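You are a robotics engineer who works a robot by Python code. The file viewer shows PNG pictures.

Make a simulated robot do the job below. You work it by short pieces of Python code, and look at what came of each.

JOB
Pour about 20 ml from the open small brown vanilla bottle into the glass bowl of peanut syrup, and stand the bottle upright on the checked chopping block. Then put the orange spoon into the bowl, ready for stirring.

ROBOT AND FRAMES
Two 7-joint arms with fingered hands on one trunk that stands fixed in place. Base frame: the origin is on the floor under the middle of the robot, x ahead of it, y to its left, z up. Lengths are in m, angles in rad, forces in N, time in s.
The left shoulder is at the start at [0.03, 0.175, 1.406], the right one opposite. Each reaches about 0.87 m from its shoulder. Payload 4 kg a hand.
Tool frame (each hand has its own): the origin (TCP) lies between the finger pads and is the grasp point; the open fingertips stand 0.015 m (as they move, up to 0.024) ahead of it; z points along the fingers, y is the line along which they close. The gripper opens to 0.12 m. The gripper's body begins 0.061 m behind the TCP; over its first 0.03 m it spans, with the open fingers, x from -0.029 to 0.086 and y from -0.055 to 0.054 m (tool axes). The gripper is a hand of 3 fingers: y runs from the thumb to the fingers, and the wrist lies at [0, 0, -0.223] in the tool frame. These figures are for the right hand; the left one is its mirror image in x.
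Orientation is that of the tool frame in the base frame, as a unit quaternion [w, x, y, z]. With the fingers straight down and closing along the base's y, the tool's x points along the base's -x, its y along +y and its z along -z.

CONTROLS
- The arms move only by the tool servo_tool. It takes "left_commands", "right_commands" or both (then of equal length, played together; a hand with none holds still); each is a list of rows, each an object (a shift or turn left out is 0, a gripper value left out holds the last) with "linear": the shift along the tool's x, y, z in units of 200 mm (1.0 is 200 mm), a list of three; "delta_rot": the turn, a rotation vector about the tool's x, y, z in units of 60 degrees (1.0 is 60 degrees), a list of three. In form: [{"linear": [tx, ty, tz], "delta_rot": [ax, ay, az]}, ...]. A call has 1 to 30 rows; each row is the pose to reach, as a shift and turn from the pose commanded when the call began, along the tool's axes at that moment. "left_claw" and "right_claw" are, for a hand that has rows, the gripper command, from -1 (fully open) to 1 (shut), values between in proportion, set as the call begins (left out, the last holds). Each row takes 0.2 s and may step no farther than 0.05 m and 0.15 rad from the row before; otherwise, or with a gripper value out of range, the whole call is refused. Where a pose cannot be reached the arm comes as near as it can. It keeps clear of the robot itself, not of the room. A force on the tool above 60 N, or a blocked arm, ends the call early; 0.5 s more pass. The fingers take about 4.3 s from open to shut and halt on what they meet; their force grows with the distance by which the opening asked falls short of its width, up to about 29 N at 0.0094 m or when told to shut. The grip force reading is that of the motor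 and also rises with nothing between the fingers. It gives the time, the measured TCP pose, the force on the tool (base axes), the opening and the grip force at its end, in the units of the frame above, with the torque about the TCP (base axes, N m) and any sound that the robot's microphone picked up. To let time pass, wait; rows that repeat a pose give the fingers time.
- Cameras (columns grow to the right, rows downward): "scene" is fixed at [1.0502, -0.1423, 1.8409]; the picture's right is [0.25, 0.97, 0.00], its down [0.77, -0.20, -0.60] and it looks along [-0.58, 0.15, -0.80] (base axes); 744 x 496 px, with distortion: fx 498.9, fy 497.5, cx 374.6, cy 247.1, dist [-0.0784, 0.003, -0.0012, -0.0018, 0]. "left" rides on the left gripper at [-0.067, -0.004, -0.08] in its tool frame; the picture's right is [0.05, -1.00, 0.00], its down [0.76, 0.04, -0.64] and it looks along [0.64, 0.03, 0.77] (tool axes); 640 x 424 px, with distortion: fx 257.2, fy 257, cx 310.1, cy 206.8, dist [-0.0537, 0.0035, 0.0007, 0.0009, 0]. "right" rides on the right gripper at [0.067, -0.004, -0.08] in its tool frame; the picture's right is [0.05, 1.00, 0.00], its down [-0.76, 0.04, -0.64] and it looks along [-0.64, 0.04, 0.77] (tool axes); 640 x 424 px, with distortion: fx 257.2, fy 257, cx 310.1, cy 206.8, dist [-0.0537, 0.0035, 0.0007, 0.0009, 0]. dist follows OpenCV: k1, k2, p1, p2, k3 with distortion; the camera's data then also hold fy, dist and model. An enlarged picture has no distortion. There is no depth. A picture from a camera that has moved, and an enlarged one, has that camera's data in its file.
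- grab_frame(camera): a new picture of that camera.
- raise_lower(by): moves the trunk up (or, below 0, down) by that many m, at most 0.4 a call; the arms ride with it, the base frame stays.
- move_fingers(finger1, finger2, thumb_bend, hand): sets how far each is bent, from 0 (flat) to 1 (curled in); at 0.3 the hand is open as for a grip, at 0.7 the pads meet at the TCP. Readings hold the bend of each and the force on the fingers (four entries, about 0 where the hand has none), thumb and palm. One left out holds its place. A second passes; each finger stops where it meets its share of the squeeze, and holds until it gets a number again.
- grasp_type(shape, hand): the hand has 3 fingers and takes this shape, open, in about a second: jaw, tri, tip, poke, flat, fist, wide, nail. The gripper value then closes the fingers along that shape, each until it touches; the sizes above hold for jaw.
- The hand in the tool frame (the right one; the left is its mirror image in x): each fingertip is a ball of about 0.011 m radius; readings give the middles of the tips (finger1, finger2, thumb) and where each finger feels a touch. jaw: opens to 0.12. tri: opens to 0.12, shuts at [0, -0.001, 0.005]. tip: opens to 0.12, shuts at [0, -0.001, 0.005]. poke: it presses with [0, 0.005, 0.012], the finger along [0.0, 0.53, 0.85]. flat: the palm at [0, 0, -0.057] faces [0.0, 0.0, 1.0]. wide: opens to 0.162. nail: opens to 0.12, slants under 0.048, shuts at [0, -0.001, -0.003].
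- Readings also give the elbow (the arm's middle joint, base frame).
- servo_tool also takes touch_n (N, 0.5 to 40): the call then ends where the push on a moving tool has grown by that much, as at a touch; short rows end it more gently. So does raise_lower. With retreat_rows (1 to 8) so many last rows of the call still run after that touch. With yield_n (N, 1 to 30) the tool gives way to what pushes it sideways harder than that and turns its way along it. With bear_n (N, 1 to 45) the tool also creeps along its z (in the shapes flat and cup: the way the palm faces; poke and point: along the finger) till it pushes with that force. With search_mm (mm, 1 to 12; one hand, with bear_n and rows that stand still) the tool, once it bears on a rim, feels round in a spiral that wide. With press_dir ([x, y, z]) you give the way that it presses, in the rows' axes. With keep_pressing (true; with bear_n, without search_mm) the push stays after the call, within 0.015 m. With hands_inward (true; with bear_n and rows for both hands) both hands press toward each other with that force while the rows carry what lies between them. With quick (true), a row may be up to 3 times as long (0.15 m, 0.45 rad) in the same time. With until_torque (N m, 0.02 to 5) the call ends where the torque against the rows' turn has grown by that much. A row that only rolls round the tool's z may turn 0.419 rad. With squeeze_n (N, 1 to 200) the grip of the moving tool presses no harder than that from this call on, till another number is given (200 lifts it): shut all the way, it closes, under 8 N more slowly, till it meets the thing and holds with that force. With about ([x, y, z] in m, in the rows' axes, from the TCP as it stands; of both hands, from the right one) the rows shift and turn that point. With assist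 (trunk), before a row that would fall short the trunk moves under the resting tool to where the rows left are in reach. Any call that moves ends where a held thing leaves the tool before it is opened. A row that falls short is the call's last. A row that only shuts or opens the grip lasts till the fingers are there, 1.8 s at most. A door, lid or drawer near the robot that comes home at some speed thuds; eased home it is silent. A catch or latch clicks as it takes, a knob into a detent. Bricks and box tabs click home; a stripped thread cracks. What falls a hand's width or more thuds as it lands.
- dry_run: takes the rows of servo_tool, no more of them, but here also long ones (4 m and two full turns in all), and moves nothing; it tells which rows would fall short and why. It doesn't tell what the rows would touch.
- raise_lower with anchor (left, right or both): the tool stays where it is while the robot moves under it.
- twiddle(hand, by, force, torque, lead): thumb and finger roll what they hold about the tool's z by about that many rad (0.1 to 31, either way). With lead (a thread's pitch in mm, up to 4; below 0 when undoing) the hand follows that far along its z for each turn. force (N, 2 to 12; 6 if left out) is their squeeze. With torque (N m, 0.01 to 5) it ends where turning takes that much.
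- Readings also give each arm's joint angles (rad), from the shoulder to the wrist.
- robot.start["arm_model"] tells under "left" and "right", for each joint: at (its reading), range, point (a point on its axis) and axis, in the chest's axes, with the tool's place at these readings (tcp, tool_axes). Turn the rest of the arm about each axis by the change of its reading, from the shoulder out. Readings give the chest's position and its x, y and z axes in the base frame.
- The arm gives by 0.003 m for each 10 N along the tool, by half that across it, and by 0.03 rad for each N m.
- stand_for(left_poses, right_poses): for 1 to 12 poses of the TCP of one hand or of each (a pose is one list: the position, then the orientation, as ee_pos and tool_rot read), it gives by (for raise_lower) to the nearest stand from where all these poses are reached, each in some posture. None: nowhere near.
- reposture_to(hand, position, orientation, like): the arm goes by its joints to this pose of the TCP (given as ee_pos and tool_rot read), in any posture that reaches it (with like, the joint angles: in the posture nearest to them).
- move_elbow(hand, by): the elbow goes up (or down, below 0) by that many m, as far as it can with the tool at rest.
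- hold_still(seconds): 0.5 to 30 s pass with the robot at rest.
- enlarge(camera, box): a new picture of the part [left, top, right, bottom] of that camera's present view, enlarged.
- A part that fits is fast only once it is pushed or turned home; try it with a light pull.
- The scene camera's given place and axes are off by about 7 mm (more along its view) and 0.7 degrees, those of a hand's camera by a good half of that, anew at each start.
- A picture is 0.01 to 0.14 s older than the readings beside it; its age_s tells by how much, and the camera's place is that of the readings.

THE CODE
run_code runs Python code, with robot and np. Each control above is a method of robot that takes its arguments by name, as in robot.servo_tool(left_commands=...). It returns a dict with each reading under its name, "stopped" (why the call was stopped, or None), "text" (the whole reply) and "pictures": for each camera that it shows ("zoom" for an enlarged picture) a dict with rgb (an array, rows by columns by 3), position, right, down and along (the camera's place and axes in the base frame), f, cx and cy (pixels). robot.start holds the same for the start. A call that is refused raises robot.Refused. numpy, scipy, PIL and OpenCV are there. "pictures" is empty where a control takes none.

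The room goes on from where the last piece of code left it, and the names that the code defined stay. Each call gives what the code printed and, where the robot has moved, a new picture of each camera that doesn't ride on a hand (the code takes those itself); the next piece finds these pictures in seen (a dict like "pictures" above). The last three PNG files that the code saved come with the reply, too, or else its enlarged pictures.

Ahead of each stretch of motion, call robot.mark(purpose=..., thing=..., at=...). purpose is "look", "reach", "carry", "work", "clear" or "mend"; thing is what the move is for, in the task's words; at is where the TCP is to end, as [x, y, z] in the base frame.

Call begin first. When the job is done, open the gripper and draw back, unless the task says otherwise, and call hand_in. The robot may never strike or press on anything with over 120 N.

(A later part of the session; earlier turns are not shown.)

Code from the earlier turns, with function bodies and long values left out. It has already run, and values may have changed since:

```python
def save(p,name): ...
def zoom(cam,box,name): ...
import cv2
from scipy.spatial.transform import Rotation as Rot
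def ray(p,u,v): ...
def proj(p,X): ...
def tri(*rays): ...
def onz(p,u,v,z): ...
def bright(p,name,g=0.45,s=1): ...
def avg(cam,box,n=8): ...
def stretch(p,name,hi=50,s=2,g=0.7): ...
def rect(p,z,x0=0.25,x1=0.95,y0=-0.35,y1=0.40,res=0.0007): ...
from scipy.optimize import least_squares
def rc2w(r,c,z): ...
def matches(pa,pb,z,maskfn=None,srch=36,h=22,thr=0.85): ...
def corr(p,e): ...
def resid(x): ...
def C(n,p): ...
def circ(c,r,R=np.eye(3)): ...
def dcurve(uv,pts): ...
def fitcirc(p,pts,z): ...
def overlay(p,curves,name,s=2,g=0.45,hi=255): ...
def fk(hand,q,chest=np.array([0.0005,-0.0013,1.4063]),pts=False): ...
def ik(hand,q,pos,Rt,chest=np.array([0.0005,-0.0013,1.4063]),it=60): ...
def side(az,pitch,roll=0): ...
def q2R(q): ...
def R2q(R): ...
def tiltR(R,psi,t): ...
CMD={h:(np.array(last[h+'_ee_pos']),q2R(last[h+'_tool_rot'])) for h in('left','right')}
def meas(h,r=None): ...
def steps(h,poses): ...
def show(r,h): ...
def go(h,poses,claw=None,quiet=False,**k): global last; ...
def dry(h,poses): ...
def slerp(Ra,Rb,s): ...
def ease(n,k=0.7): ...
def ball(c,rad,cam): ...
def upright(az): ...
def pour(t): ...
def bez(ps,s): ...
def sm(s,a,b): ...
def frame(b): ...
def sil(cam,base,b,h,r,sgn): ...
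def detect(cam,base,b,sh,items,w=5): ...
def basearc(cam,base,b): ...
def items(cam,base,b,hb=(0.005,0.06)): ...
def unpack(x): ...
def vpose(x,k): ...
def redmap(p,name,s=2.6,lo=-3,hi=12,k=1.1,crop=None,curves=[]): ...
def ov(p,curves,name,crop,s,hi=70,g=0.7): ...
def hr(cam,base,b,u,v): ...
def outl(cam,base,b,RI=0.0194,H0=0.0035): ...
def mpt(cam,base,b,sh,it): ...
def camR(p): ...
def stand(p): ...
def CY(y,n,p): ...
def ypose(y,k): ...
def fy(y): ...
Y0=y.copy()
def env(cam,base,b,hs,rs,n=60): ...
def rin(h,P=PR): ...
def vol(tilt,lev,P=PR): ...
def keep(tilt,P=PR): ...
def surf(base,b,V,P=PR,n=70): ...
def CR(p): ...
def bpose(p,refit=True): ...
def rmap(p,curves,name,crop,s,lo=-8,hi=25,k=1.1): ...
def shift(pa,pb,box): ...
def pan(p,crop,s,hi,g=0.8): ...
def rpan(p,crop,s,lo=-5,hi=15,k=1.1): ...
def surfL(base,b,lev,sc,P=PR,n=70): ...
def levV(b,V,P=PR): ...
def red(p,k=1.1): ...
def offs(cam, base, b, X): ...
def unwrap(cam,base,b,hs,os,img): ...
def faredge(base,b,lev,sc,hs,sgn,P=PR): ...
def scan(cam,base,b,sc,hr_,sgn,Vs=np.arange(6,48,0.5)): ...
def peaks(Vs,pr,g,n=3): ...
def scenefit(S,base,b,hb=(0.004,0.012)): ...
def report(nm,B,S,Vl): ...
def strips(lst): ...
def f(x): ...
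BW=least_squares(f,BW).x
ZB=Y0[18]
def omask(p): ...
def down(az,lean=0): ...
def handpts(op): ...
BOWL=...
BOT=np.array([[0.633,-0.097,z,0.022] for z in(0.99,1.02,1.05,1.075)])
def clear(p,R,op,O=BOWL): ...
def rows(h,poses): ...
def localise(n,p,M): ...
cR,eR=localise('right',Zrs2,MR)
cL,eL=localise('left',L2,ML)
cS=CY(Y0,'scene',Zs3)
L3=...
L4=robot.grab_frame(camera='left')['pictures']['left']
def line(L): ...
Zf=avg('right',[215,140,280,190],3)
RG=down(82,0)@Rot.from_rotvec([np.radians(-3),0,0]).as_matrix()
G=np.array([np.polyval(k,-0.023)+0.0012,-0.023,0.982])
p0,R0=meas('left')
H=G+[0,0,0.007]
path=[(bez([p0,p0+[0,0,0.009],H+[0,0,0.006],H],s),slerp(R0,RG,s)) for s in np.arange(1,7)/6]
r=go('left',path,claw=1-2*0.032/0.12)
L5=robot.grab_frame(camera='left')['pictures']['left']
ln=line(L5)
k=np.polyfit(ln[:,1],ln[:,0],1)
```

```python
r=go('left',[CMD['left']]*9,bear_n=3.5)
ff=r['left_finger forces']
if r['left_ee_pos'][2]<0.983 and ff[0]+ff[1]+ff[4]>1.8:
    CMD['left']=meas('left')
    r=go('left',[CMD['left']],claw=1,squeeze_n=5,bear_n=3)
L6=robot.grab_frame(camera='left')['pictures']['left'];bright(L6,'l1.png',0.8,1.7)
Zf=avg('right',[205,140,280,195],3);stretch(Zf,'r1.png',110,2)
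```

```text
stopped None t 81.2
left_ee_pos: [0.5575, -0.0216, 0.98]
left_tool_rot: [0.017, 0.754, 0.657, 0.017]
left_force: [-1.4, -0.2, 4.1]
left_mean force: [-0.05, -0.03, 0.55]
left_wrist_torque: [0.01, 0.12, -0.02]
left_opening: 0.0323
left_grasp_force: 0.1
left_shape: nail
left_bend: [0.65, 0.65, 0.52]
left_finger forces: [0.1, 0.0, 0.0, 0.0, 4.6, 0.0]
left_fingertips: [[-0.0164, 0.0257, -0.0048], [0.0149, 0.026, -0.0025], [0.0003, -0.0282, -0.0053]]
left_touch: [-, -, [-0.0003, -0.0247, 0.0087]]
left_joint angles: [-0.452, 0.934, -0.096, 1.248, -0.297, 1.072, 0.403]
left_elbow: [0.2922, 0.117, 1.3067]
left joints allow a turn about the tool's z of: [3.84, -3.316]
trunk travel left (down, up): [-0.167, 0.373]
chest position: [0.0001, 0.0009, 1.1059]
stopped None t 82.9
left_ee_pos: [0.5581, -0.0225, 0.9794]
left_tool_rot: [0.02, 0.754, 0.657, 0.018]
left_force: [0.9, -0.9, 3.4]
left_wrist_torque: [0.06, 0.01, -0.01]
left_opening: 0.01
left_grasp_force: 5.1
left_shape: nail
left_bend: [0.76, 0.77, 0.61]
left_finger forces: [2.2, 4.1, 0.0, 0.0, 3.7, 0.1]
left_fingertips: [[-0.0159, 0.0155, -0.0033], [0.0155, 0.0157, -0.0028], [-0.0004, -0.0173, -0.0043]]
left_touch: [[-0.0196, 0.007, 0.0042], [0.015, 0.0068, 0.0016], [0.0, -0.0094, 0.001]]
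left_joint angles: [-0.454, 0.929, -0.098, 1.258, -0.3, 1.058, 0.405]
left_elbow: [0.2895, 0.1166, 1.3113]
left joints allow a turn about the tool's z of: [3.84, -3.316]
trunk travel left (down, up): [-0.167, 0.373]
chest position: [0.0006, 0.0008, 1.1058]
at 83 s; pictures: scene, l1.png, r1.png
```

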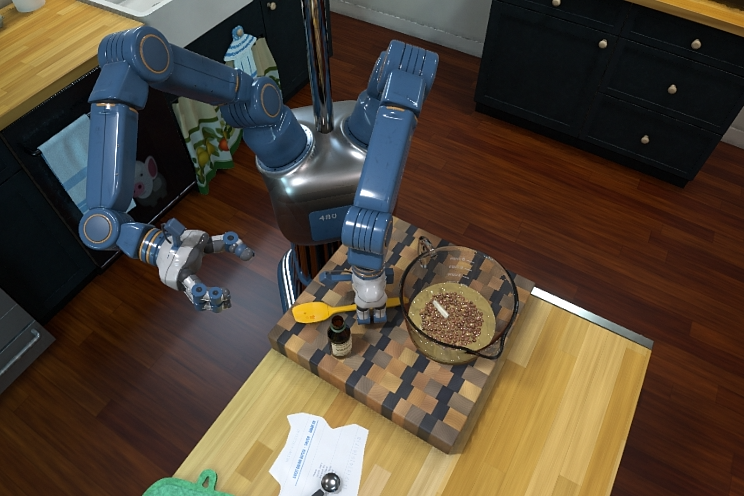

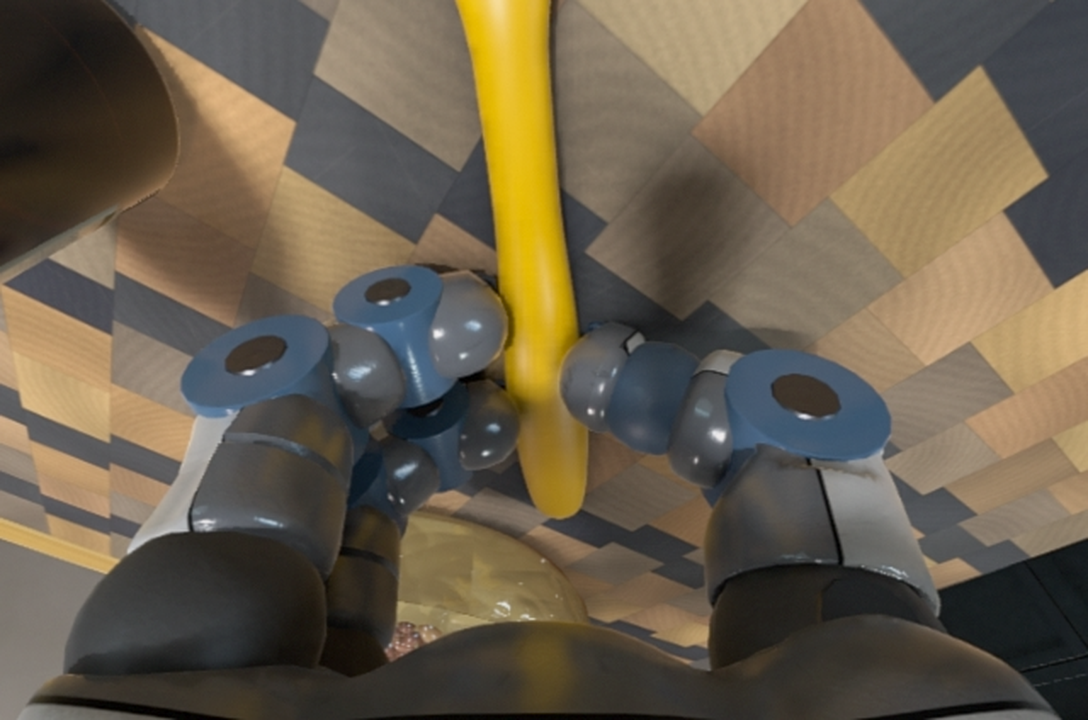

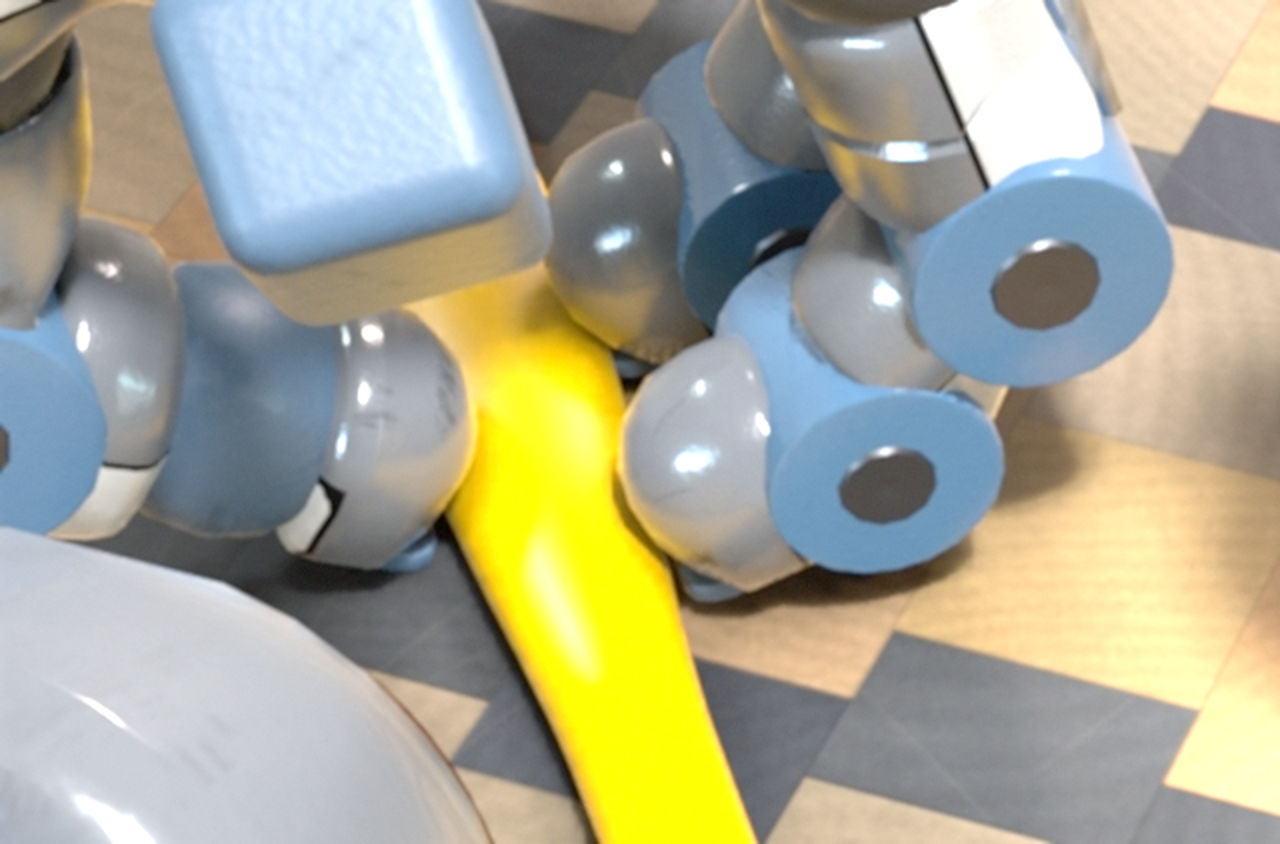

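```python
CMD['left']=meas('left');p0,R0=CMD['left']
RF=down(-42,38);PF=np.array([BW[0]+0.05*np.cos(np.radians(-42)),BW[1]+0.05*np.sin(np.radians(-42)),1.08])
robot.mark(purpose='carry',thing='orange spoon',at=PF.tolist())
path=[(p0+np.array([-0.0006,-0.0006,0.008])*i,R0) for i in(0.6,1.5,2.5,3.5)]
print([clear(*q,0.012) for q in path])
r=go('left',path)
L7=robot.grab_frame(camera='left')['pictures']['left'];bright(L7,'l1.png',0.8,1.7)
Z11=zoom('scene',[278,230,428,352],'z5.png');Z12=zoom('right',[170,90,330,270],'r1.png')
```

```text
[(0.011, 17), (0.01, 17), (0.011, 17), (0.013, 17)]
stopped None t 84.1
left_ee_pos: [0.5562, -0.0224, 1.0064]
left_tool_rot: [0.02, 0.754, 0.657, 0.018]
left_force: [-0.3, -0.9, -0.7]
left_wrist_torque: [0.04, -0.04, -0.01]
left_opening: 0.0094
left_grasp_force: 5.1
left_shape: nail
left_bend: [0.77, 0.77, 0.61]
left_finger forces: [1.3, 2.2, 0.1, 0.0, 3.5, 0.1]
left_fingertips: [[-0.0151, 0.0147, -0.0025], [0.016, 0.0137, -0.0028], [-0.0004, -0.0173, -0.0043]]
left_touch: [[-0.0224, 0.0063, 0.006], [0.0127, 0.0054, 0.0039], [0.002, -0.0106, 0.0039]]
left_joint angles: [-0.469, 0.895, -0.094, 1.234, -0.293, 1.121, 0.403]
left_elbow: [0.2825, 0.12, 1.3185]
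left joints allow a turn about the tool's z of: [3.665, -3.316]
trunk travel left (down, up): [-0.167, 0.373]
chest position: [0.0006, 0.0009, 1.1058]
z5.png {'f': 2028.7, 'cx': 460.1, 'cy': 69.6} (500, 744, 3)
r1.png {'f': 587.4, 'cx': 461.8, 'cy': 275.2} (422, 640, 3)
at 84 s; pictures: scene, l1.png, z5.png, r1.png
```

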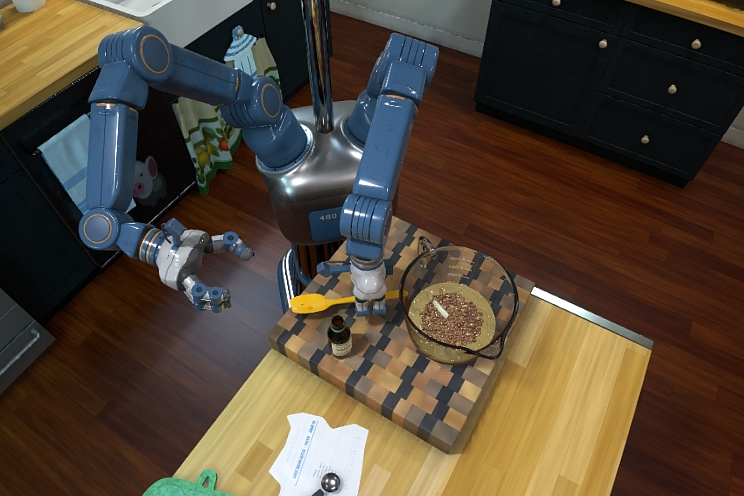

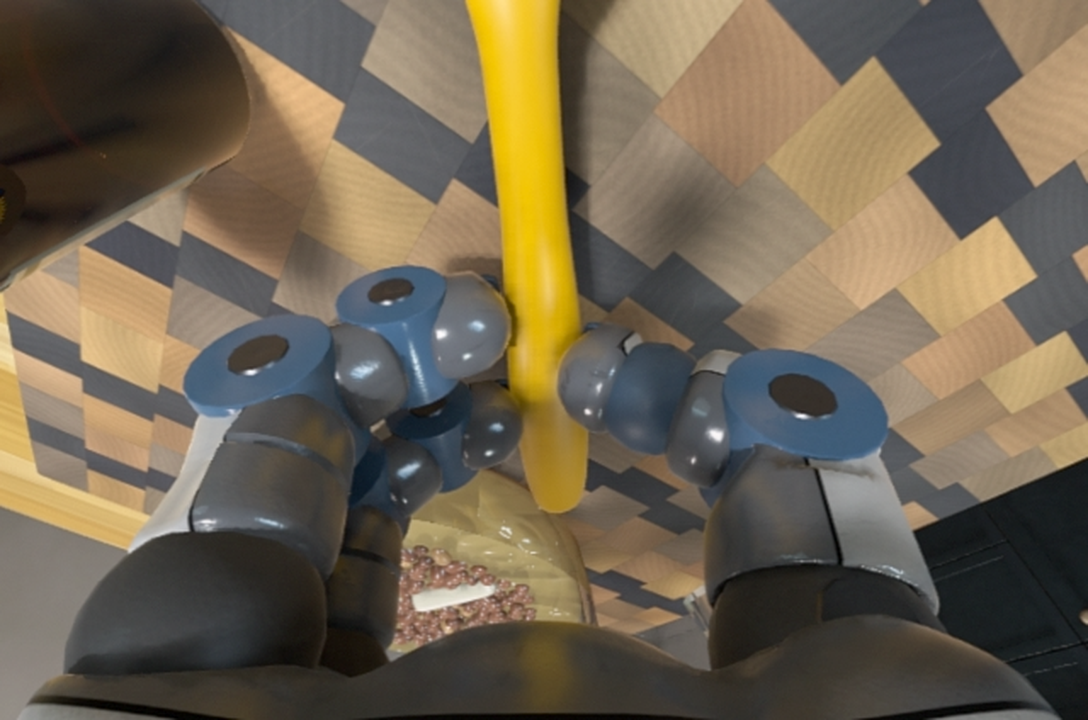

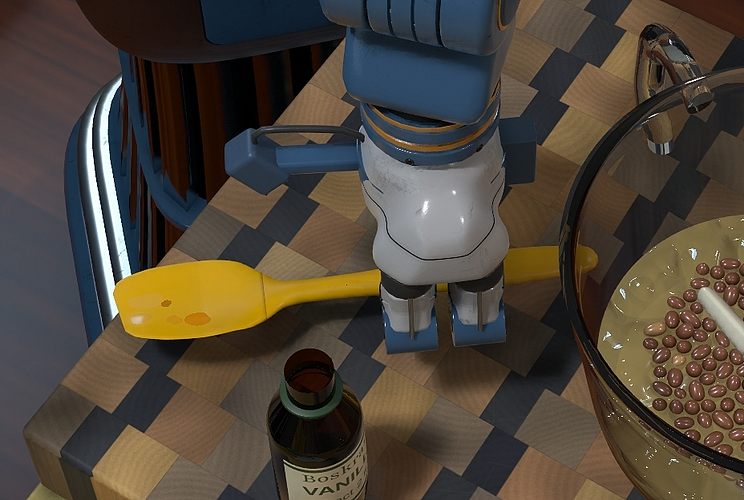

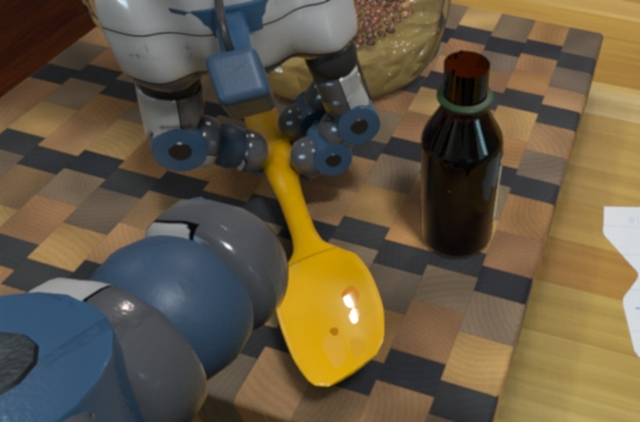

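```python
pm,Rm=meas('left');c1=CY(Y0,'scene',Z11);c2=corr(C('right',Z12),eR);c3=corr(C('left',L7),eL)
for nm,a,b_ in[('spot',(166,303),(334,331)),('tipA',(114,289),(322,386)),('tipB',(126,333),(378,354)),('neckA',(261,275),(289,263)),('neckB',(267,318),(336,248))]:
    X,d=tri(ray(c1,*a),ray(c2,*b_));print(nm,X,Rm.T@(X-pm),round(d[0],4))
X,d=tri(ray(c1,597,258),ray(c3,558/1.7,511/1.7));print('end',X,Rm.T@(X-pm),d)
for nm,a,b_ in[('spot',(103,249),(306,341)),('tipA',(30,215),(295,392)),('tipB',(48,298),(349,368)),('neckA',(244,211),(264,271)),('neckB',(245,290),(313,261))]:
    X,d=tri(ray(cS,*a),ray(cR,*b_));print('flat',nm,X,round(d[0],4))
```

```text
spot [ 0.5364 -0.1506  1.0057] [-0.1297 -0.0021  0.0005] 0.0
tipA [ 0.5218 -0.1733  1.0043] [-0.1542 -0.0136  0.0013] 0.0
tipB [ 0.5487 -0.1715  1.0072] [-0.1487  0.013  -0.0002] 0.0001
neckA [ 0.5319 -0.1039  1.0055] [-0.084  -0.0129  0.0001] 0.0004
neckB [ 0.5559 -0.1056  1.006 ] [-0.0825  0.0111  0.0009] 0.0005
end [0.5591 0.0558 0.9985] [ 0.0778 -0.0083  0.0075] [3.1710256928848497e-05, 3.171025692856252e-05]
flat spot [ 0.5411 -0.1506  0.9827] 0.0027
flat tipA [ 0.5256 -0.1727  0.9861] 0.0041
flat tipB [ 0.5533 -0.1714  0.9805] 0.003
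flat neckA [ 0.5383 -0.1026  0.9822] 0.0025
flat neckB [ 0.5645 -0.1071  0.9793] 0.0011
at 84 s; pictures: none, as the robot has not moved
```

```python
TIP=np.array([-0.1515,0,0.0005])
SPN=np.array([(x_,-0.002,0.003+0.02*x_,0.007) for x_ in np.linspace(-0.08,0.073,30)]+[(x_,y_-0.002,0.003+0.02*x_,0.004) for x_ in np.linspace(-0.01,0.06,12) for y_ in(-.007,.007)]+[(x_,y_,0.002,0.005) for x_ in np.linspace(-0.14,-0.095,6) for y_ in(-0.021,0,0.021)]+[(-0.15,y_,0.001,0.003) for y_ in(-0.014,0,0.014)])
def handn(op):
    H=handpts(op)
    for i in(0,5,10):H[i,2]=-0.003;H[i,3]=0.0115
    for i in(1,6):H[i,2]=-0.008;H[i,3]=0.0155
    return H
RH=np.array([[*(meas('right')[0]+meas('right')[1]@(h[:3]*[-1,1,1])),h[3]] for h in handpts(0.068)])
def clr(p,R,H,O):
    W=p+H[:,:3]@R.T;D=np.linalg.norm(W[:,None]-O[None,:,:3],axis=2)-H[:,3:4]-O[None,:,3];return round(float(D.min())*1000)
AZF=-42;uF=np.array([np.cos(np.radians(AZF)),np.sin(np.radians(AZF)),0]);CB=np.array([BW[0],BW[1],0])
def sp(rt,zt,pitch): R=down(AZF,pitch);return CB-rt*uF+[0,0,zt]-R@TIP,R
RIM=BOWL[BOWL[:,2]>1.095]
for rt in(0.055,0.06,0.065):
    print(rt,[(pt,clr(*sp(rt,0.982,pt),SPN,RIM),clr(*sp(rt,0.982,pt),handn(0.035),BOWL)) for pt in(39,40,41,42,43)])
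PF,RF=sp(0.06,0.985,41.5)
p0,R0=CMD['left']
PE,RE_=sp(0.02,1.06,39)
Rr0=down(82,0).T@R0
def carry(s):
    R=down(82+(AZF-82)*sm(s,0.2,0.88),39*sm(s,0.42,0.97))@slerp(Rr0,np.eye(3),sm(s,0.2,0.7))
    return bez([p0,p0+[-0.04,-0.03,0.09],[0.52,-0.05,1.23],[0.66,0.02,1.22],[0.725,0.045,1.235],PE],s),R
path=[carry(s) for s in ease(30,0.3)]
for q in path:
    tp=q[0]+q[1]@TIP;w=q[0]-0.223*q[1][:,2]
    print(q[0],'tip',np.linalg.norm(tp[:2]-BW[:2]).round(3),tp[2].round(3),[clr(*q,H_,O) for H_ in(SPN,handn(0.012)) for O in(BOWL,BOT,RH)],np.linalg.norm(w-[0.03,0.175,1.106]).round(3))
dry('left',path)
```

```text
0.055 [(39, -8, 0), (40, -5, 2), (41, -2, 4), (42, 1, 6), (43, 5, 9)]
0.06 [(39, -5, 5), (40, -2, 6), (41, 1, 8), (42, 5, 10), (43, 8, 13)]
0.065 [(39, -3, 9), (40, 1, 10), (41, 4, 12), (42, 8, 14), (43, 11, 16)]
[ 0.5514 -0.028   1.0186] tip 0.314 1.018 [10, 52, 128, 19, 20, 110] 0.564
[ 0.5471 -0.0313  1.031 ] tip 0.318 1.03 [13, 58, 115, 25, 21, 102] 0.565
[ 0.5434 -0.0341  1.0445] tip 0.322 1.044 [16, 62, 101, 30, 21, 95] 0.566
[ 0.5405 -0.0365  1.0588] tip 0.326 1.058 [17, 65, 87, 30, 24, 90] 0.569
[ 0.5386 -0.0382  1.0738] tip 0.328 1.073 [17, 68, 72, 32, 30, 87] 0.573
[ 0.538  -0.0392  1.0891] tip 0.329 1.088 [16, 69, 59, 37, 38, 87] 0.578
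[ 0.5389 -0.0393  1.1044] tip 0.329 1.104 [12, 73, 46, 41, 48, 90] 0.584
[ 0.5414 -0.0386  1.1194] tip 0.33 1.119 [11, 81, 36, 46, 56, 97] 0.592
[ 0.5455 -0.0369  1.1339] tip 0.329 1.133 [18, 87, 30, 52, 64, 106] 0.601
[ 0.5514 -0.0343  1.1475] tip 0.325 1.147 [30, 93, 32, 59, 71, 117] 0.612
[ 0.5589 -0.0308  1.1602] tip 0.319 1.16 [43, 98, 43, 66, 79, 130] 0.624
[ 0.5679 -0.0266  1.1716] tip 0.31 1.171 [54, 104, 59, 72, 87, 145] 0.636
[ 0.5783 -0.0216  1.1817] tip 0.298 1.181 [65, 110, 77, 78, 94, 160] 0.649
[ 0.5899 -0.0161  1.1904] tip 0.282 1.185 [75, 115, 96, 81, 101, 174] 0.659
[ 0.6023 -0.0101  1.1977] tip 0.262 1.187 [84, 121, 118, 85, 107, 181] 0.666
[ 0.6153 -0.0038  1.2034] tip 0.239 1.186 [89, 127, 141, 89, 112, 188] 0.671
[0.6285 0.0026 1.2077] tip 0.214 1.182 [90, 132, 166, 93, 117, 197] 0.672
[0.6415 0.009  1.2105] tip 0.186 1.177 [81, 134, 191, 95, 122, 206] 0.67
[0.6542 0.0151 1.212 ] tip 0.158 1.171 [69, 137, 216, 94, 127, 215] 0.667
[0.666  0.021  1.2121] tip 0.131 1.162 [54, 140, 239, 93, 131, 225] 0.663
[0.6769 0.0264 1.211 ] tip 0.104 1.153 [45, 145, 258, 91, 135, 235] 0.659
[0.6866 0.0313 1.2087] tip 0.081 1.144 [36, 149, 275, 88, 138, 244] 0.655
[0.6948 0.0356 1.2053] tip 0.06 1.133 [38, 153, 289, 84, 140, 253] 0.652
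[0.7016 0.0394 1.2008] tip 0.044 1.123 [46, 157, 302, 79, 142, 260] 0.65
[0.7069 0.0425 1.1953] tip 0.032 1.112 [54, 159, 303, 73, 142, 265] 0.648
[0.7107 0.0451 1.1888] tip 0.025 1.101 [59, 160, 305, 66, 141, 268] 0.644
[0.713  0.0471 1.1815] tip 0.021 1.09 [52, 158, 307, 58, 139, 270] 0.638
[0.7141 0.0487 1.1735] tip 0.019 1.079 [44, 157, 308, 50, 134, 270] 0.631
[0.714  0.0498 1.1648] tip 0.019 1.069 [37, 155, 308, 42, 130, 271] 0.625
[0.713  0.0506 1.1557] tip 0.02 1.06 [31, 154, 308, 33, 125, 270] 0.621
(np.float64(0.015564971995313986), 0.15923926502078)
left hand would fall short: row 13, 14, 15, 16, 17, 18, 19, 20, 21, 22, 23, 24, 25 (row 13: the arm is stretched; short by 0.006 m and 0.052 rad; another posture of the arm reaches the last pose; with assist the robot looks for a place from which the rows are in reach)
left fingertips at the last pose, as now bent (base frame): [[0.692, 0.049, 1.147], [0.711, 0.034, 1.166], [0.722, 0.065, 1.159]]
at 84 s; pictures: scene
```

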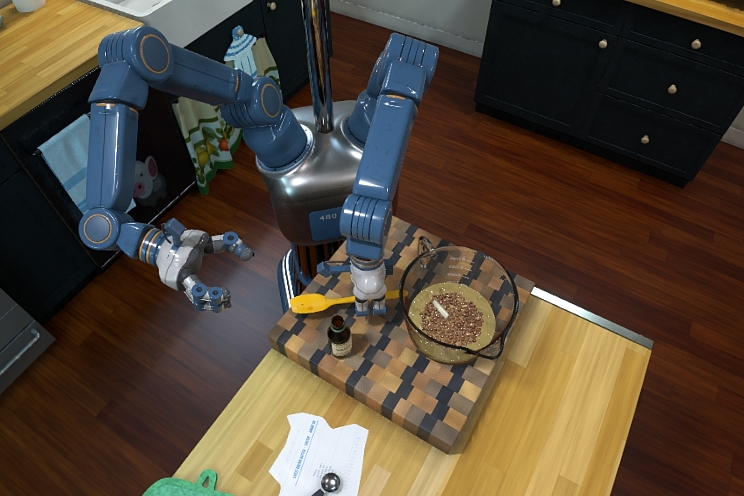

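```python
from scipy.spatial import cKDTree
from scipy.special import comb
def clrf(p,R,H,O):
    W=p+H[:,:3]@R.T;return float((np.sqrt(((W[:,None]-O[None,:,:3])**2).sum(2))-H[:,3:4]-O[None,:,3]).min())
TB=cKDTree(BOWL[:,:3]);HN=handn(0.012)
def clb(p,R,H):
    d,i=TB.query(p+H[:,:3]@R.T);return float((d-H[:,3]-BOWL[i,3]).min())
PE,RE_=sp(0.04,1.045,41)
ss=ease(30,0.3);Bm=np.array([[comb(6,j)*s**j*(1-s)**(6-j) for j in range(7)] for s in ss])
st=np.r_[p0,82/500,0];en=np.r_[PE,AZF/500,41/500]
def mk(v):
    Q=Bm@np.vstack([st,v.reshape(5,5),en])
    return Q,[(q[:3],down(q[3]*500,q[4]*500)@slerp(Rr0,np.eye(3),sm(s,0.2,0.7))) for q,s in zip(Q,ss)]
def cost(v):
    Q,P_=mk(v);o=[]
    for (p,R),s in zip(P_,ss):
        need=np.interp(s,[0,0.15,0.4,0.85,1],[0.008,0.016,0.025,0.022,0.015])
        o+=[30*max(0,need-clb(p,R,SPN)),30*max(0,0.018-clb(p,R,HN)),30*max(0,0.018-clrf(p,R,HN,BOT)),30*max(0,0.03-clrf(p,R,SPN,BOT)),30*max(0,0.035-clrf(p,R,SPN,RH)),
            30*max(0,np.linalg.norm(p-0.223*R[:,2]-[0.03,0.175,1.106])-0.617),30*max(0,1.005-(p+R@TIP)[2])]
    Qa=np.vstack([st,Q]);return np.r_[o,np.diff(Qa,axis=0).ravel(),4*np.diff(Qa,2,axis=0).ravel()]
v0=np.array([[0.53,-0.04,1.08,.16,0],[0.52,-0.04,1.17,.13,.02],[0.58,-0.02,1.24,.02,.06],[0.67,0.03,1.27,-.06,.08],[0.70,0.06,1.22,-.084,.082]]).ravel()
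s_=least_squares(cost,v0,max_nfev=40,x_scale=0.02);Q,path=mk(s_.x)
for q,qq in zip(path,Q):
    tp=q[0]+q[1]@TIP;w=q[0]-0.223*q[1][:,2]
    print(q[0],(qq[3:]*500).round(),'tip',np.linalg.norm(tp[:2]-BW[:2]).round(3),tp[2].round(3),[clr(*q,H_,O) for H_ in(SPN,HN) for O in(BOWL,BOT,RH)],np.linalg.norm(w-[0.03,0.175,1.106]).round(3))
dry('left',path)
```

```text
[ 0.551  -0.0297  1.02  ] [80.  1.] tip 0.317 1.017 [9, 56, 128, 21, 18, 107] 0.566
[ 0.5461 -0.0347  1.0332] [78.  2.] tip 0.324 1.027 [12, 66, 116, 30, 18, 96] 0.567
[ 0.5414 -0.0395  1.0469] [76.  3.] tip 0.331 1.038 [15, 75, 104, 41, 18, 87] 0.569
[ 0.5373 -0.0438  1.061 ] [74.  4.] tip 0.337 1.049 [17, 77, 92, 47, 23, 80] 0.571
[ 0.5341 -0.0474  1.0754] [71.  6.] tip 0.343 1.06 [17, 79, 81, 54, 30, 75] 0.574
[ 0.532  -0.0501  1.0899] [68.  7.] tip 0.347 1.07 [17, 81, 71, 60, 40, 73] 0.577
[ 0.5313 -0.0518  1.1045] [64.  9.] tip 0.349 1.081 [18, 84, 63, 65, 51, 74] 0.581
[ 0.5322 -0.0523  1.1189] [60. 11.] tip 0.349 1.091 [26, 87, 59, 72, 61, 79] 0.585
[ 0.5349 -0.0516  1.133 ] [55. 12.] tip 0.346 1.1 [38, 91, 58, 77, 68, 87] 0.589
[ 0.5393 -0.0496  1.1467] [50. 14.] tip 0.34 1.109 [51, 95, 61, 82, 75, 97] 0.593
[ 0.5455 -0.0464  1.1598] [44. 16.] tip 0.331 1.118 [65, 100, 69, 87, 83, 109] 0.595
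[ 0.5534 -0.0419  1.172 ] [38. 18.] tip 0.318 1.125 [77, 106, 81, 88, 91, 121] 0.597
[ 0.5627 -0.0364  1.1833] [31. 20.] tip 0.302 1.132 [87, 111, 96, 89, 97, 129] 0.599
[ 0.5732 -0.0299  1.1934] [24. 21.] tip 0.282 1.138 [94, 117, 114, 90, 103, 139] 0.599
[ 0.5847 -0.0226  1.2022] [17. 23.] tip 0.26 1.143 [96, 123, 133, 93, 110, 150] 0.6
[ 0.5968 -0.0148  1.2094] [10. 24.] tip 0.237 1.146 [93, 128, 154, 97, 115, 163] 0.601
[ 0.609  -0.0067  1.2151] [ 3. 26.] tip 0.212 1.149 [81, 132, 175, 101, 121, 176] 0.602
[0.6212 0.0016 1.219 ] [-4. 27.] tip 0.187 1.149 [69, 134, 196, 102, 126, 189] 0.604
[0.6329 0.0098 1.221 ] [-10.  28.] tip 0.162 1.149 [55, 138, 216, 101, 131, 201] 0.606
[0.6439 0.0177 1.2212] [-15.  29.] tip 0.139 1.146 [42, 142, 234, 99, 135, 213] 0.609
[0.6539 0.0252 1.2195] [-20.  30.] tip 0.118 1.143 [34, 146, 251, 97, 138, 225] 0.612
[0.6629 0.0322 1.2161] [-25.  31.] tip 0.1 1.137 [28, 150, 266, 94, 141, 235] 0.614
[0.6706 0.0385 1.2109] [-28.  32.] tip 0.084 1.13 [22, 154, 279, 88, 142, 244] 0.616
[0.6771 0.0443 1.2043] [-32.  33.] tip 0.071 1.121 [22, 157, 290, 82, 142, 251] 0.617
[0.6824 0.0493 1.1962] [-34.  34.] tip 0.062 1.11 [26, 160, 301, 75, 141, 257] 0.616
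[0.6867 0.0538 1.1871] [-36.  35.] tip 0.054 1.099 [30, 162, 306, 67, 140, 263] 0.614
[0.6899 0.0576 1.1771] [-38.  37.] tip 0.049 1.086 [35, 161, 308, 58, 138, 266] 0.61
[0.6924 0.0609 1.1665] [-40.  38.] tip 0.045 1.073 [40, 160, 310, 50, 136, 269] 0.605
[0.6942 0.0638 1.1556] [-41.  39.] tip 0.042 1.059 [42, 158, 312, 42, 133, 271] 0.6
[0.6956 0.0663 1.1448] [-42.  41.] tip 0.04 1.045 [36, 156, 313, 34, 130, 273] 0.594
(np.float64(0.016152598312381826), 0.12525211246515958)
every row is in reach
left fingertips at the last pose, as now bent (base frame): [[0.675, 0.065, 1.136], [0.693, 0.05, 1.156], [0.705, 0.081, 1.147]]
at 84 s; pictures: scene
```

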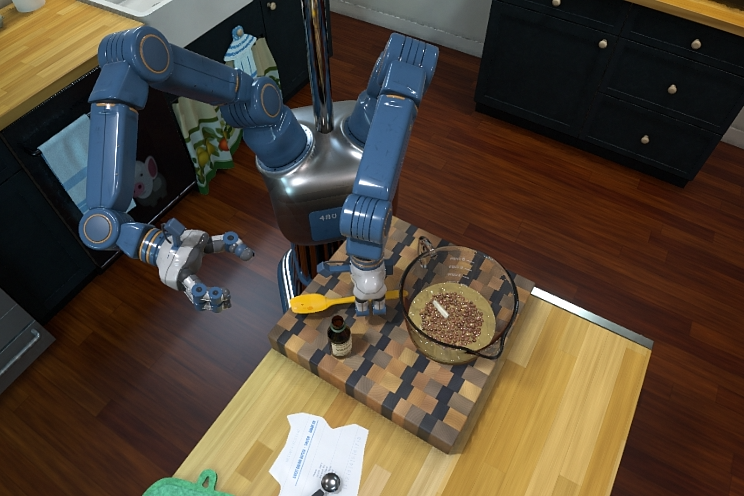

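```python
robot.mark(purpose='carry',thing='orange spoon',at=PF.tolist())
r=go('left',path)
L8=robot.grab_frame(camera='left')['pictures']['left'];bright(L8,'l1.png',0.8,1.7)
Z13=zoom('scene',[375,225,555,375],'z5.png');Z14=zoom('right',[170,0,360,140],'r1.png')
```

```text
stopped None t 90.5
left_ee_pos: [0.6959, 0.0656, 1.1445]
left_tool_rot: [0.128, 0.874, -0.334, 0.328]
left_force: [0.1, 0.2, -0.8]
left_wrist_torque: [-0.08, 0.0, 0.02]
left_opening: 0.0085
left_grasp_force: 5.0
left_shape: nail
left_bend: [0.77, 0.77, 0.61]
left_finger forces: [1.7, 1.5, 0.1, 0.0, 3.6, 0.1]
left_fingertips: [[-0.0151, 0.0147, -0.0025], [0.016, 0.0137, -0.0028], [0.0006, -0.0154, -0.005]]
left_touch: [[-0.0227, 0.007, 0.0063], [0.0149, 0.0055, 0.0032], [0.0028, -0.0103, 0.0043]]
left_joint angles: [0.089, 0.798, 0.489, 1.012, -0.356, 0.869, -2.066]
left_elbow: [0.2927, 0.2536, 1.3018]
left joints allow a turn about the tool's z of: [1.047, -5.585]
trunk travel left (down, up): [-0.167, 0.373]
chest position: [0.0012, -0.0005, 1.1047]
z5.png {'f': 1631.6, 'cx': 70.5, 'cy': 72.9} (500, 744, 3)
r1.png {'f': 715.1, 'cx': 454.5, 'cy': 609.3} (422, 640, 3)
at 91 s; pictures: scene, l1.png, z5.png, r1.png
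```

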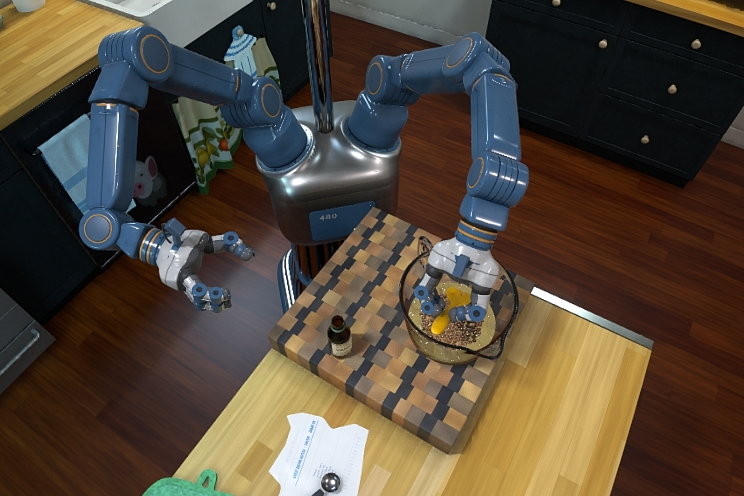

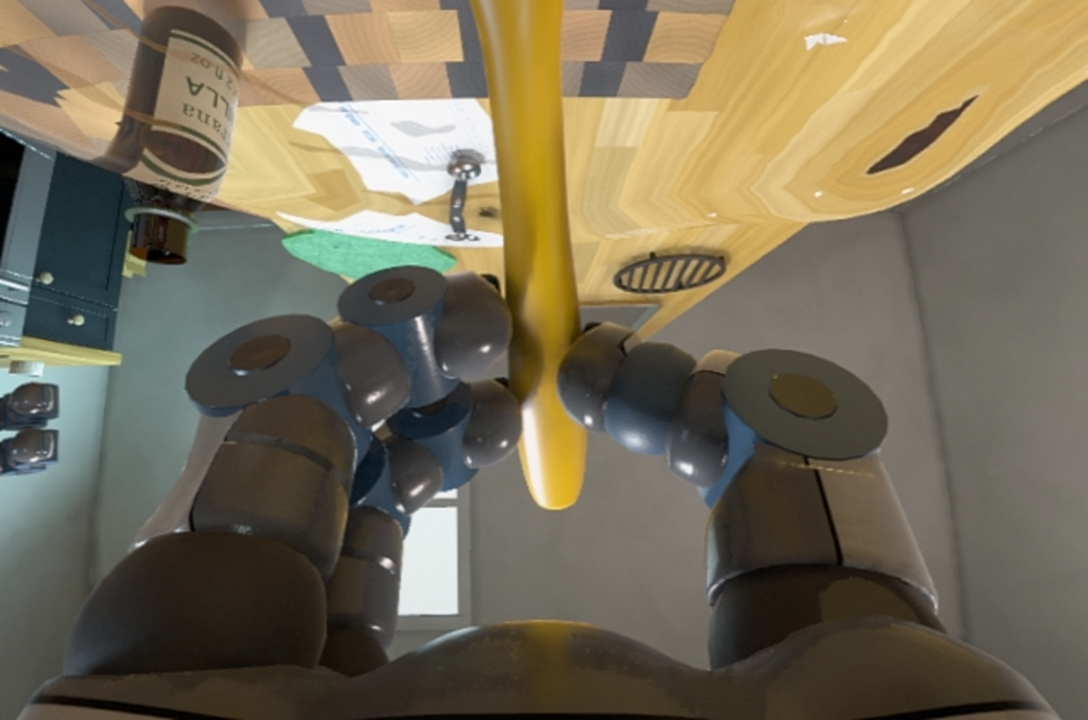

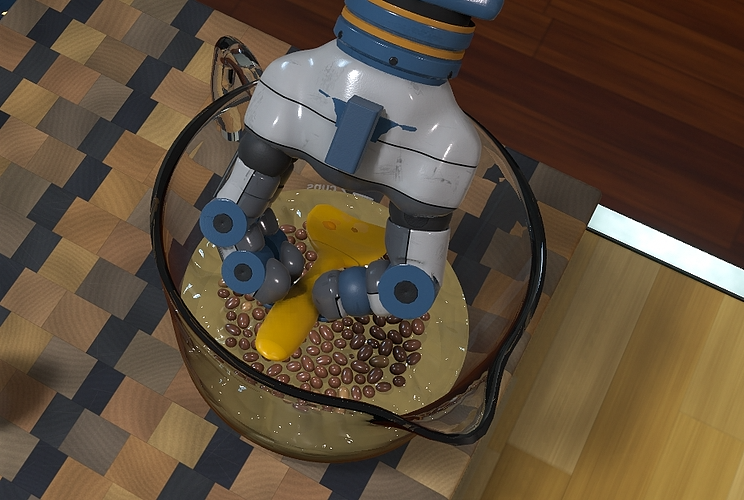

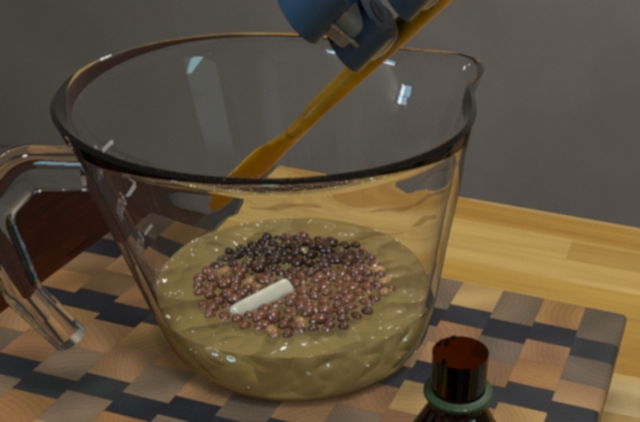

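```python
pm,Rm=meas('left');c1=CY(Y0,'scene',Z13);c2=corr(C('right',Z14),eR)
X,d=tri(ray(c1,316,205),ray(c2,211,206));print(Rm.T@(X-pm),d)
for c_,nm in((c1,'o1.png'),(c2,'o2.png')):
    ov(c_,[(ball(pm+Rm@h[:3],h[3],c_)[::16],'lime') for h in HN[[0,1,2,5,6,7,10,11,12]]]+[(pm+SPN[:,:3]@Rm.T,'blue'),(circ([*BW[:3]],BW[3]),'red'),(circ([*BW[:2],0.977],0.068),'cyan')],nm,(0,0,c_['rgb'].shape[1],c_['rgb'].shape[0]),2,hi=200)
PF,RF=sp(0.061,0.983,41.3)
p0,R0=CMD['left'];pc=sp(0.036,1.015,41)[0]
path=[(bez([p0,pc,PF],s),slerp(R0,RF,s)) for s in ease(12,0.8)]
print([(clr(*q,SPN,RIM),clr(*q,HN,BOWL)) for q in path],clr(PF,RF,handn(0.03),BOWL))
```

```text
[-0.1388  0.0235 -0.005 ] [0.0007650105680772194, 0.0007650105680772404]
[(35, 33), (32, 30), (28, 27), (24, 24), (19, 20), (15, 15), (12, 11), (9, 10), (7, 10), (5, 13), (4, 15), (4, 16)] 11
at 91 s; pictures: o1.png, o2.png
```

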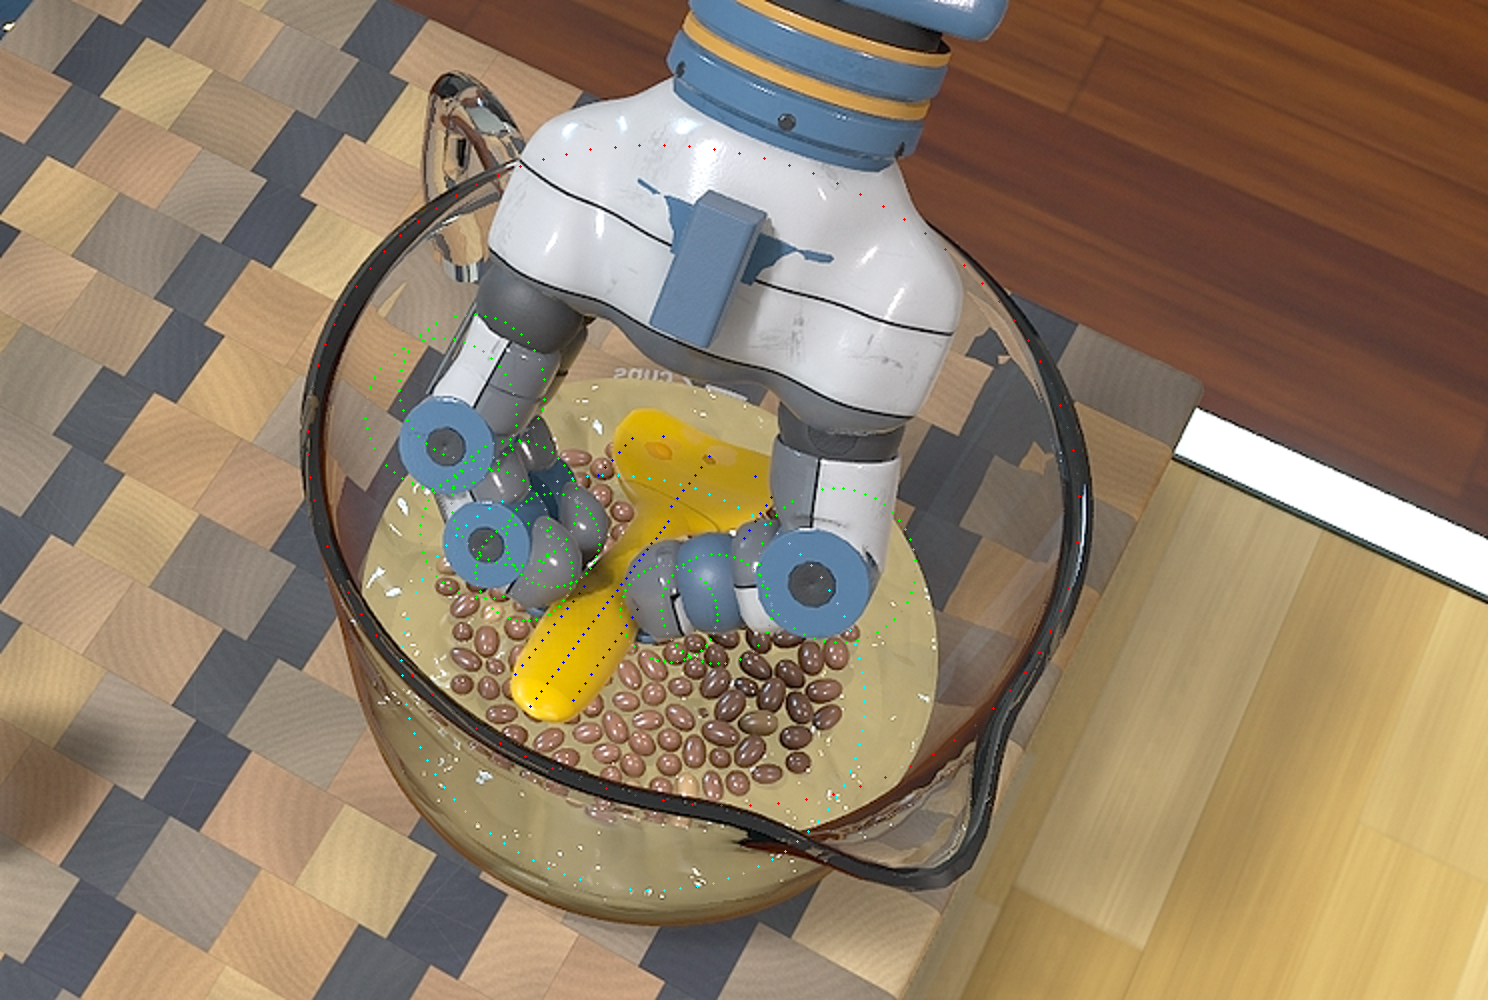

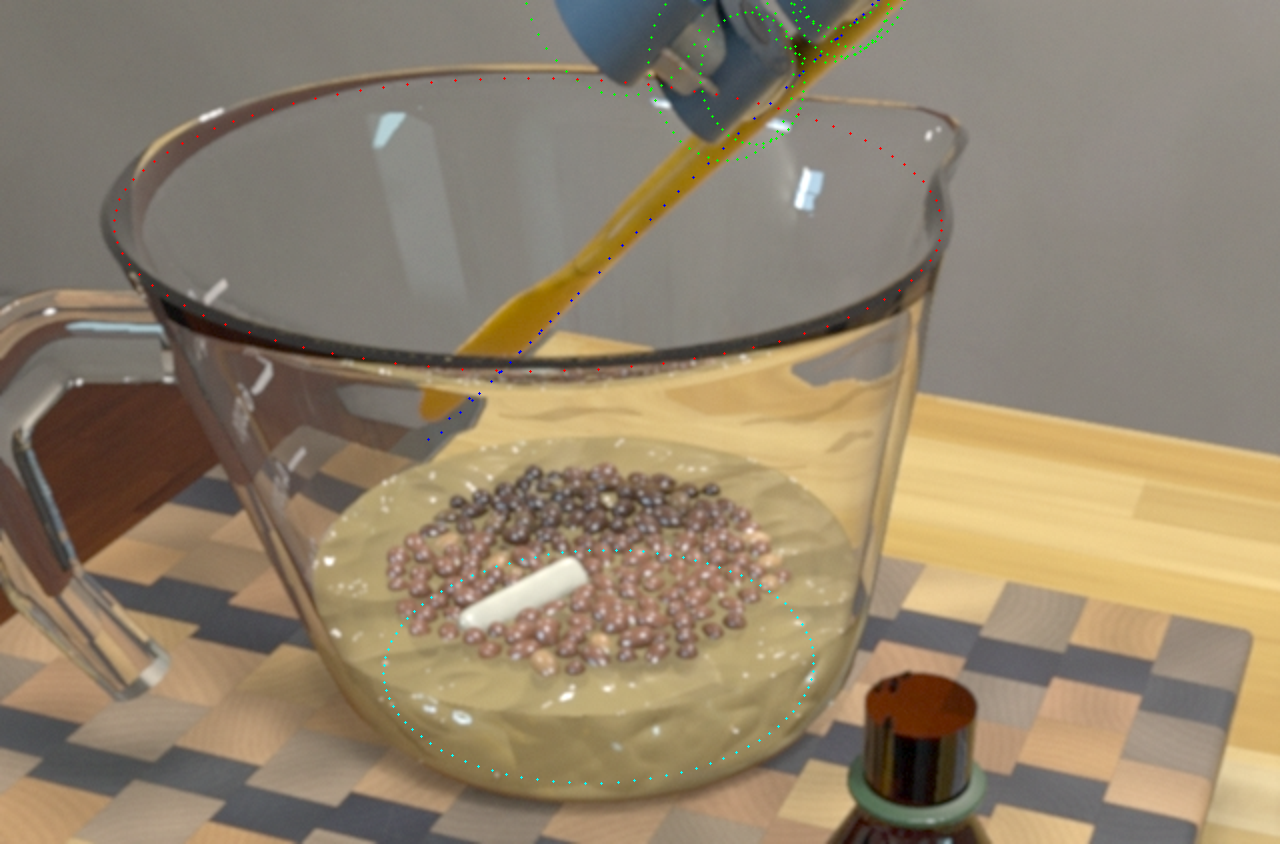

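```python
PF,RF=sp(0.060,0.9805,42.3)
path=[(bez([p0,pc,PF],s),slerp(R0,RF,s)) for s in ease(14,0.8)]
print([(clr(*q,SPN,RIM),clr(*q,HN,BOWL)) for q in path],clr(PF,RF,handn(0.03),BOWL))
robot.mark(purpose='carry',thing='orange spoon',at=PF.tolist())
r=go('left',path,touch_n=3)
L9=robot.grab_frame(camera='left')['pictures']['left'];bright(L9,'l1.png',0.8,1.7)
Z13=zoom('scene',[375,225,555,375],'z5.png');Z14=zoom('right',[170,0,360,140],'tmp.png');bright(Z14,'tmp.png',0.7,2)
```

```text
[(35, 33), (33, 31), (30, 28), (26, 25), (22, 23), (19, 19), (15, 15), (12, 12), (10, 10), (8, 10), (7, 12), (6, 14), (5, 16), (5, 16)] 12
stopped None t 94.0
left_ee_pos: [0.6802, 0.0816, 1.0809]
left_tool_rot: [0.131, 0.871, -0.335, 0.334]
left_force: [0.1, 0.4, -0.6]
left_wrist_torque: [0.03, -0.03, 0.0]
left_opening: 0.0086
left_grasp_force: 5.2
left_shape: nail
left_bend: [0.77, 0.77, 0.61]
left_finger forces: [1.6, 1.5, 0.1, 0.0, 3.5, 0.1]
left_fingertips: [[-0.0143, 0.0149, -0.0016], [0.016, 0.0137, -0.0028], [-0.0003, -0.0169, -0.0049]]
left_touch: [[-0.021, 0.0073, 0.0064], [0.0149, 0.0052, 0.0026], [0.0027, -0.0108, 0.0055]]
left_joint angles: [0.211, 0.764, 0.503, 1.278, -0.349, 0.637, -2.101]
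left_elbow: [0.2804, 0.2859, 1.2986]
left joints allow a turn about the tool's z of: [1.222, -5.934]
trunk travel left (down, up): [-0.167, 0.373]
chest position: [0.001, -0.0007, 1.1047]
z5.png {'f': 1631.6, 'cx': 70.5, 'cy': 72.9} (500, 744, 3)
tmp.png {'f': 715.1, 'cx': 454.5, 'cy': 609.3} (422, 640, 3)
at 95 s; pictures: scene, l1.png, z5.png, tmp.png
```

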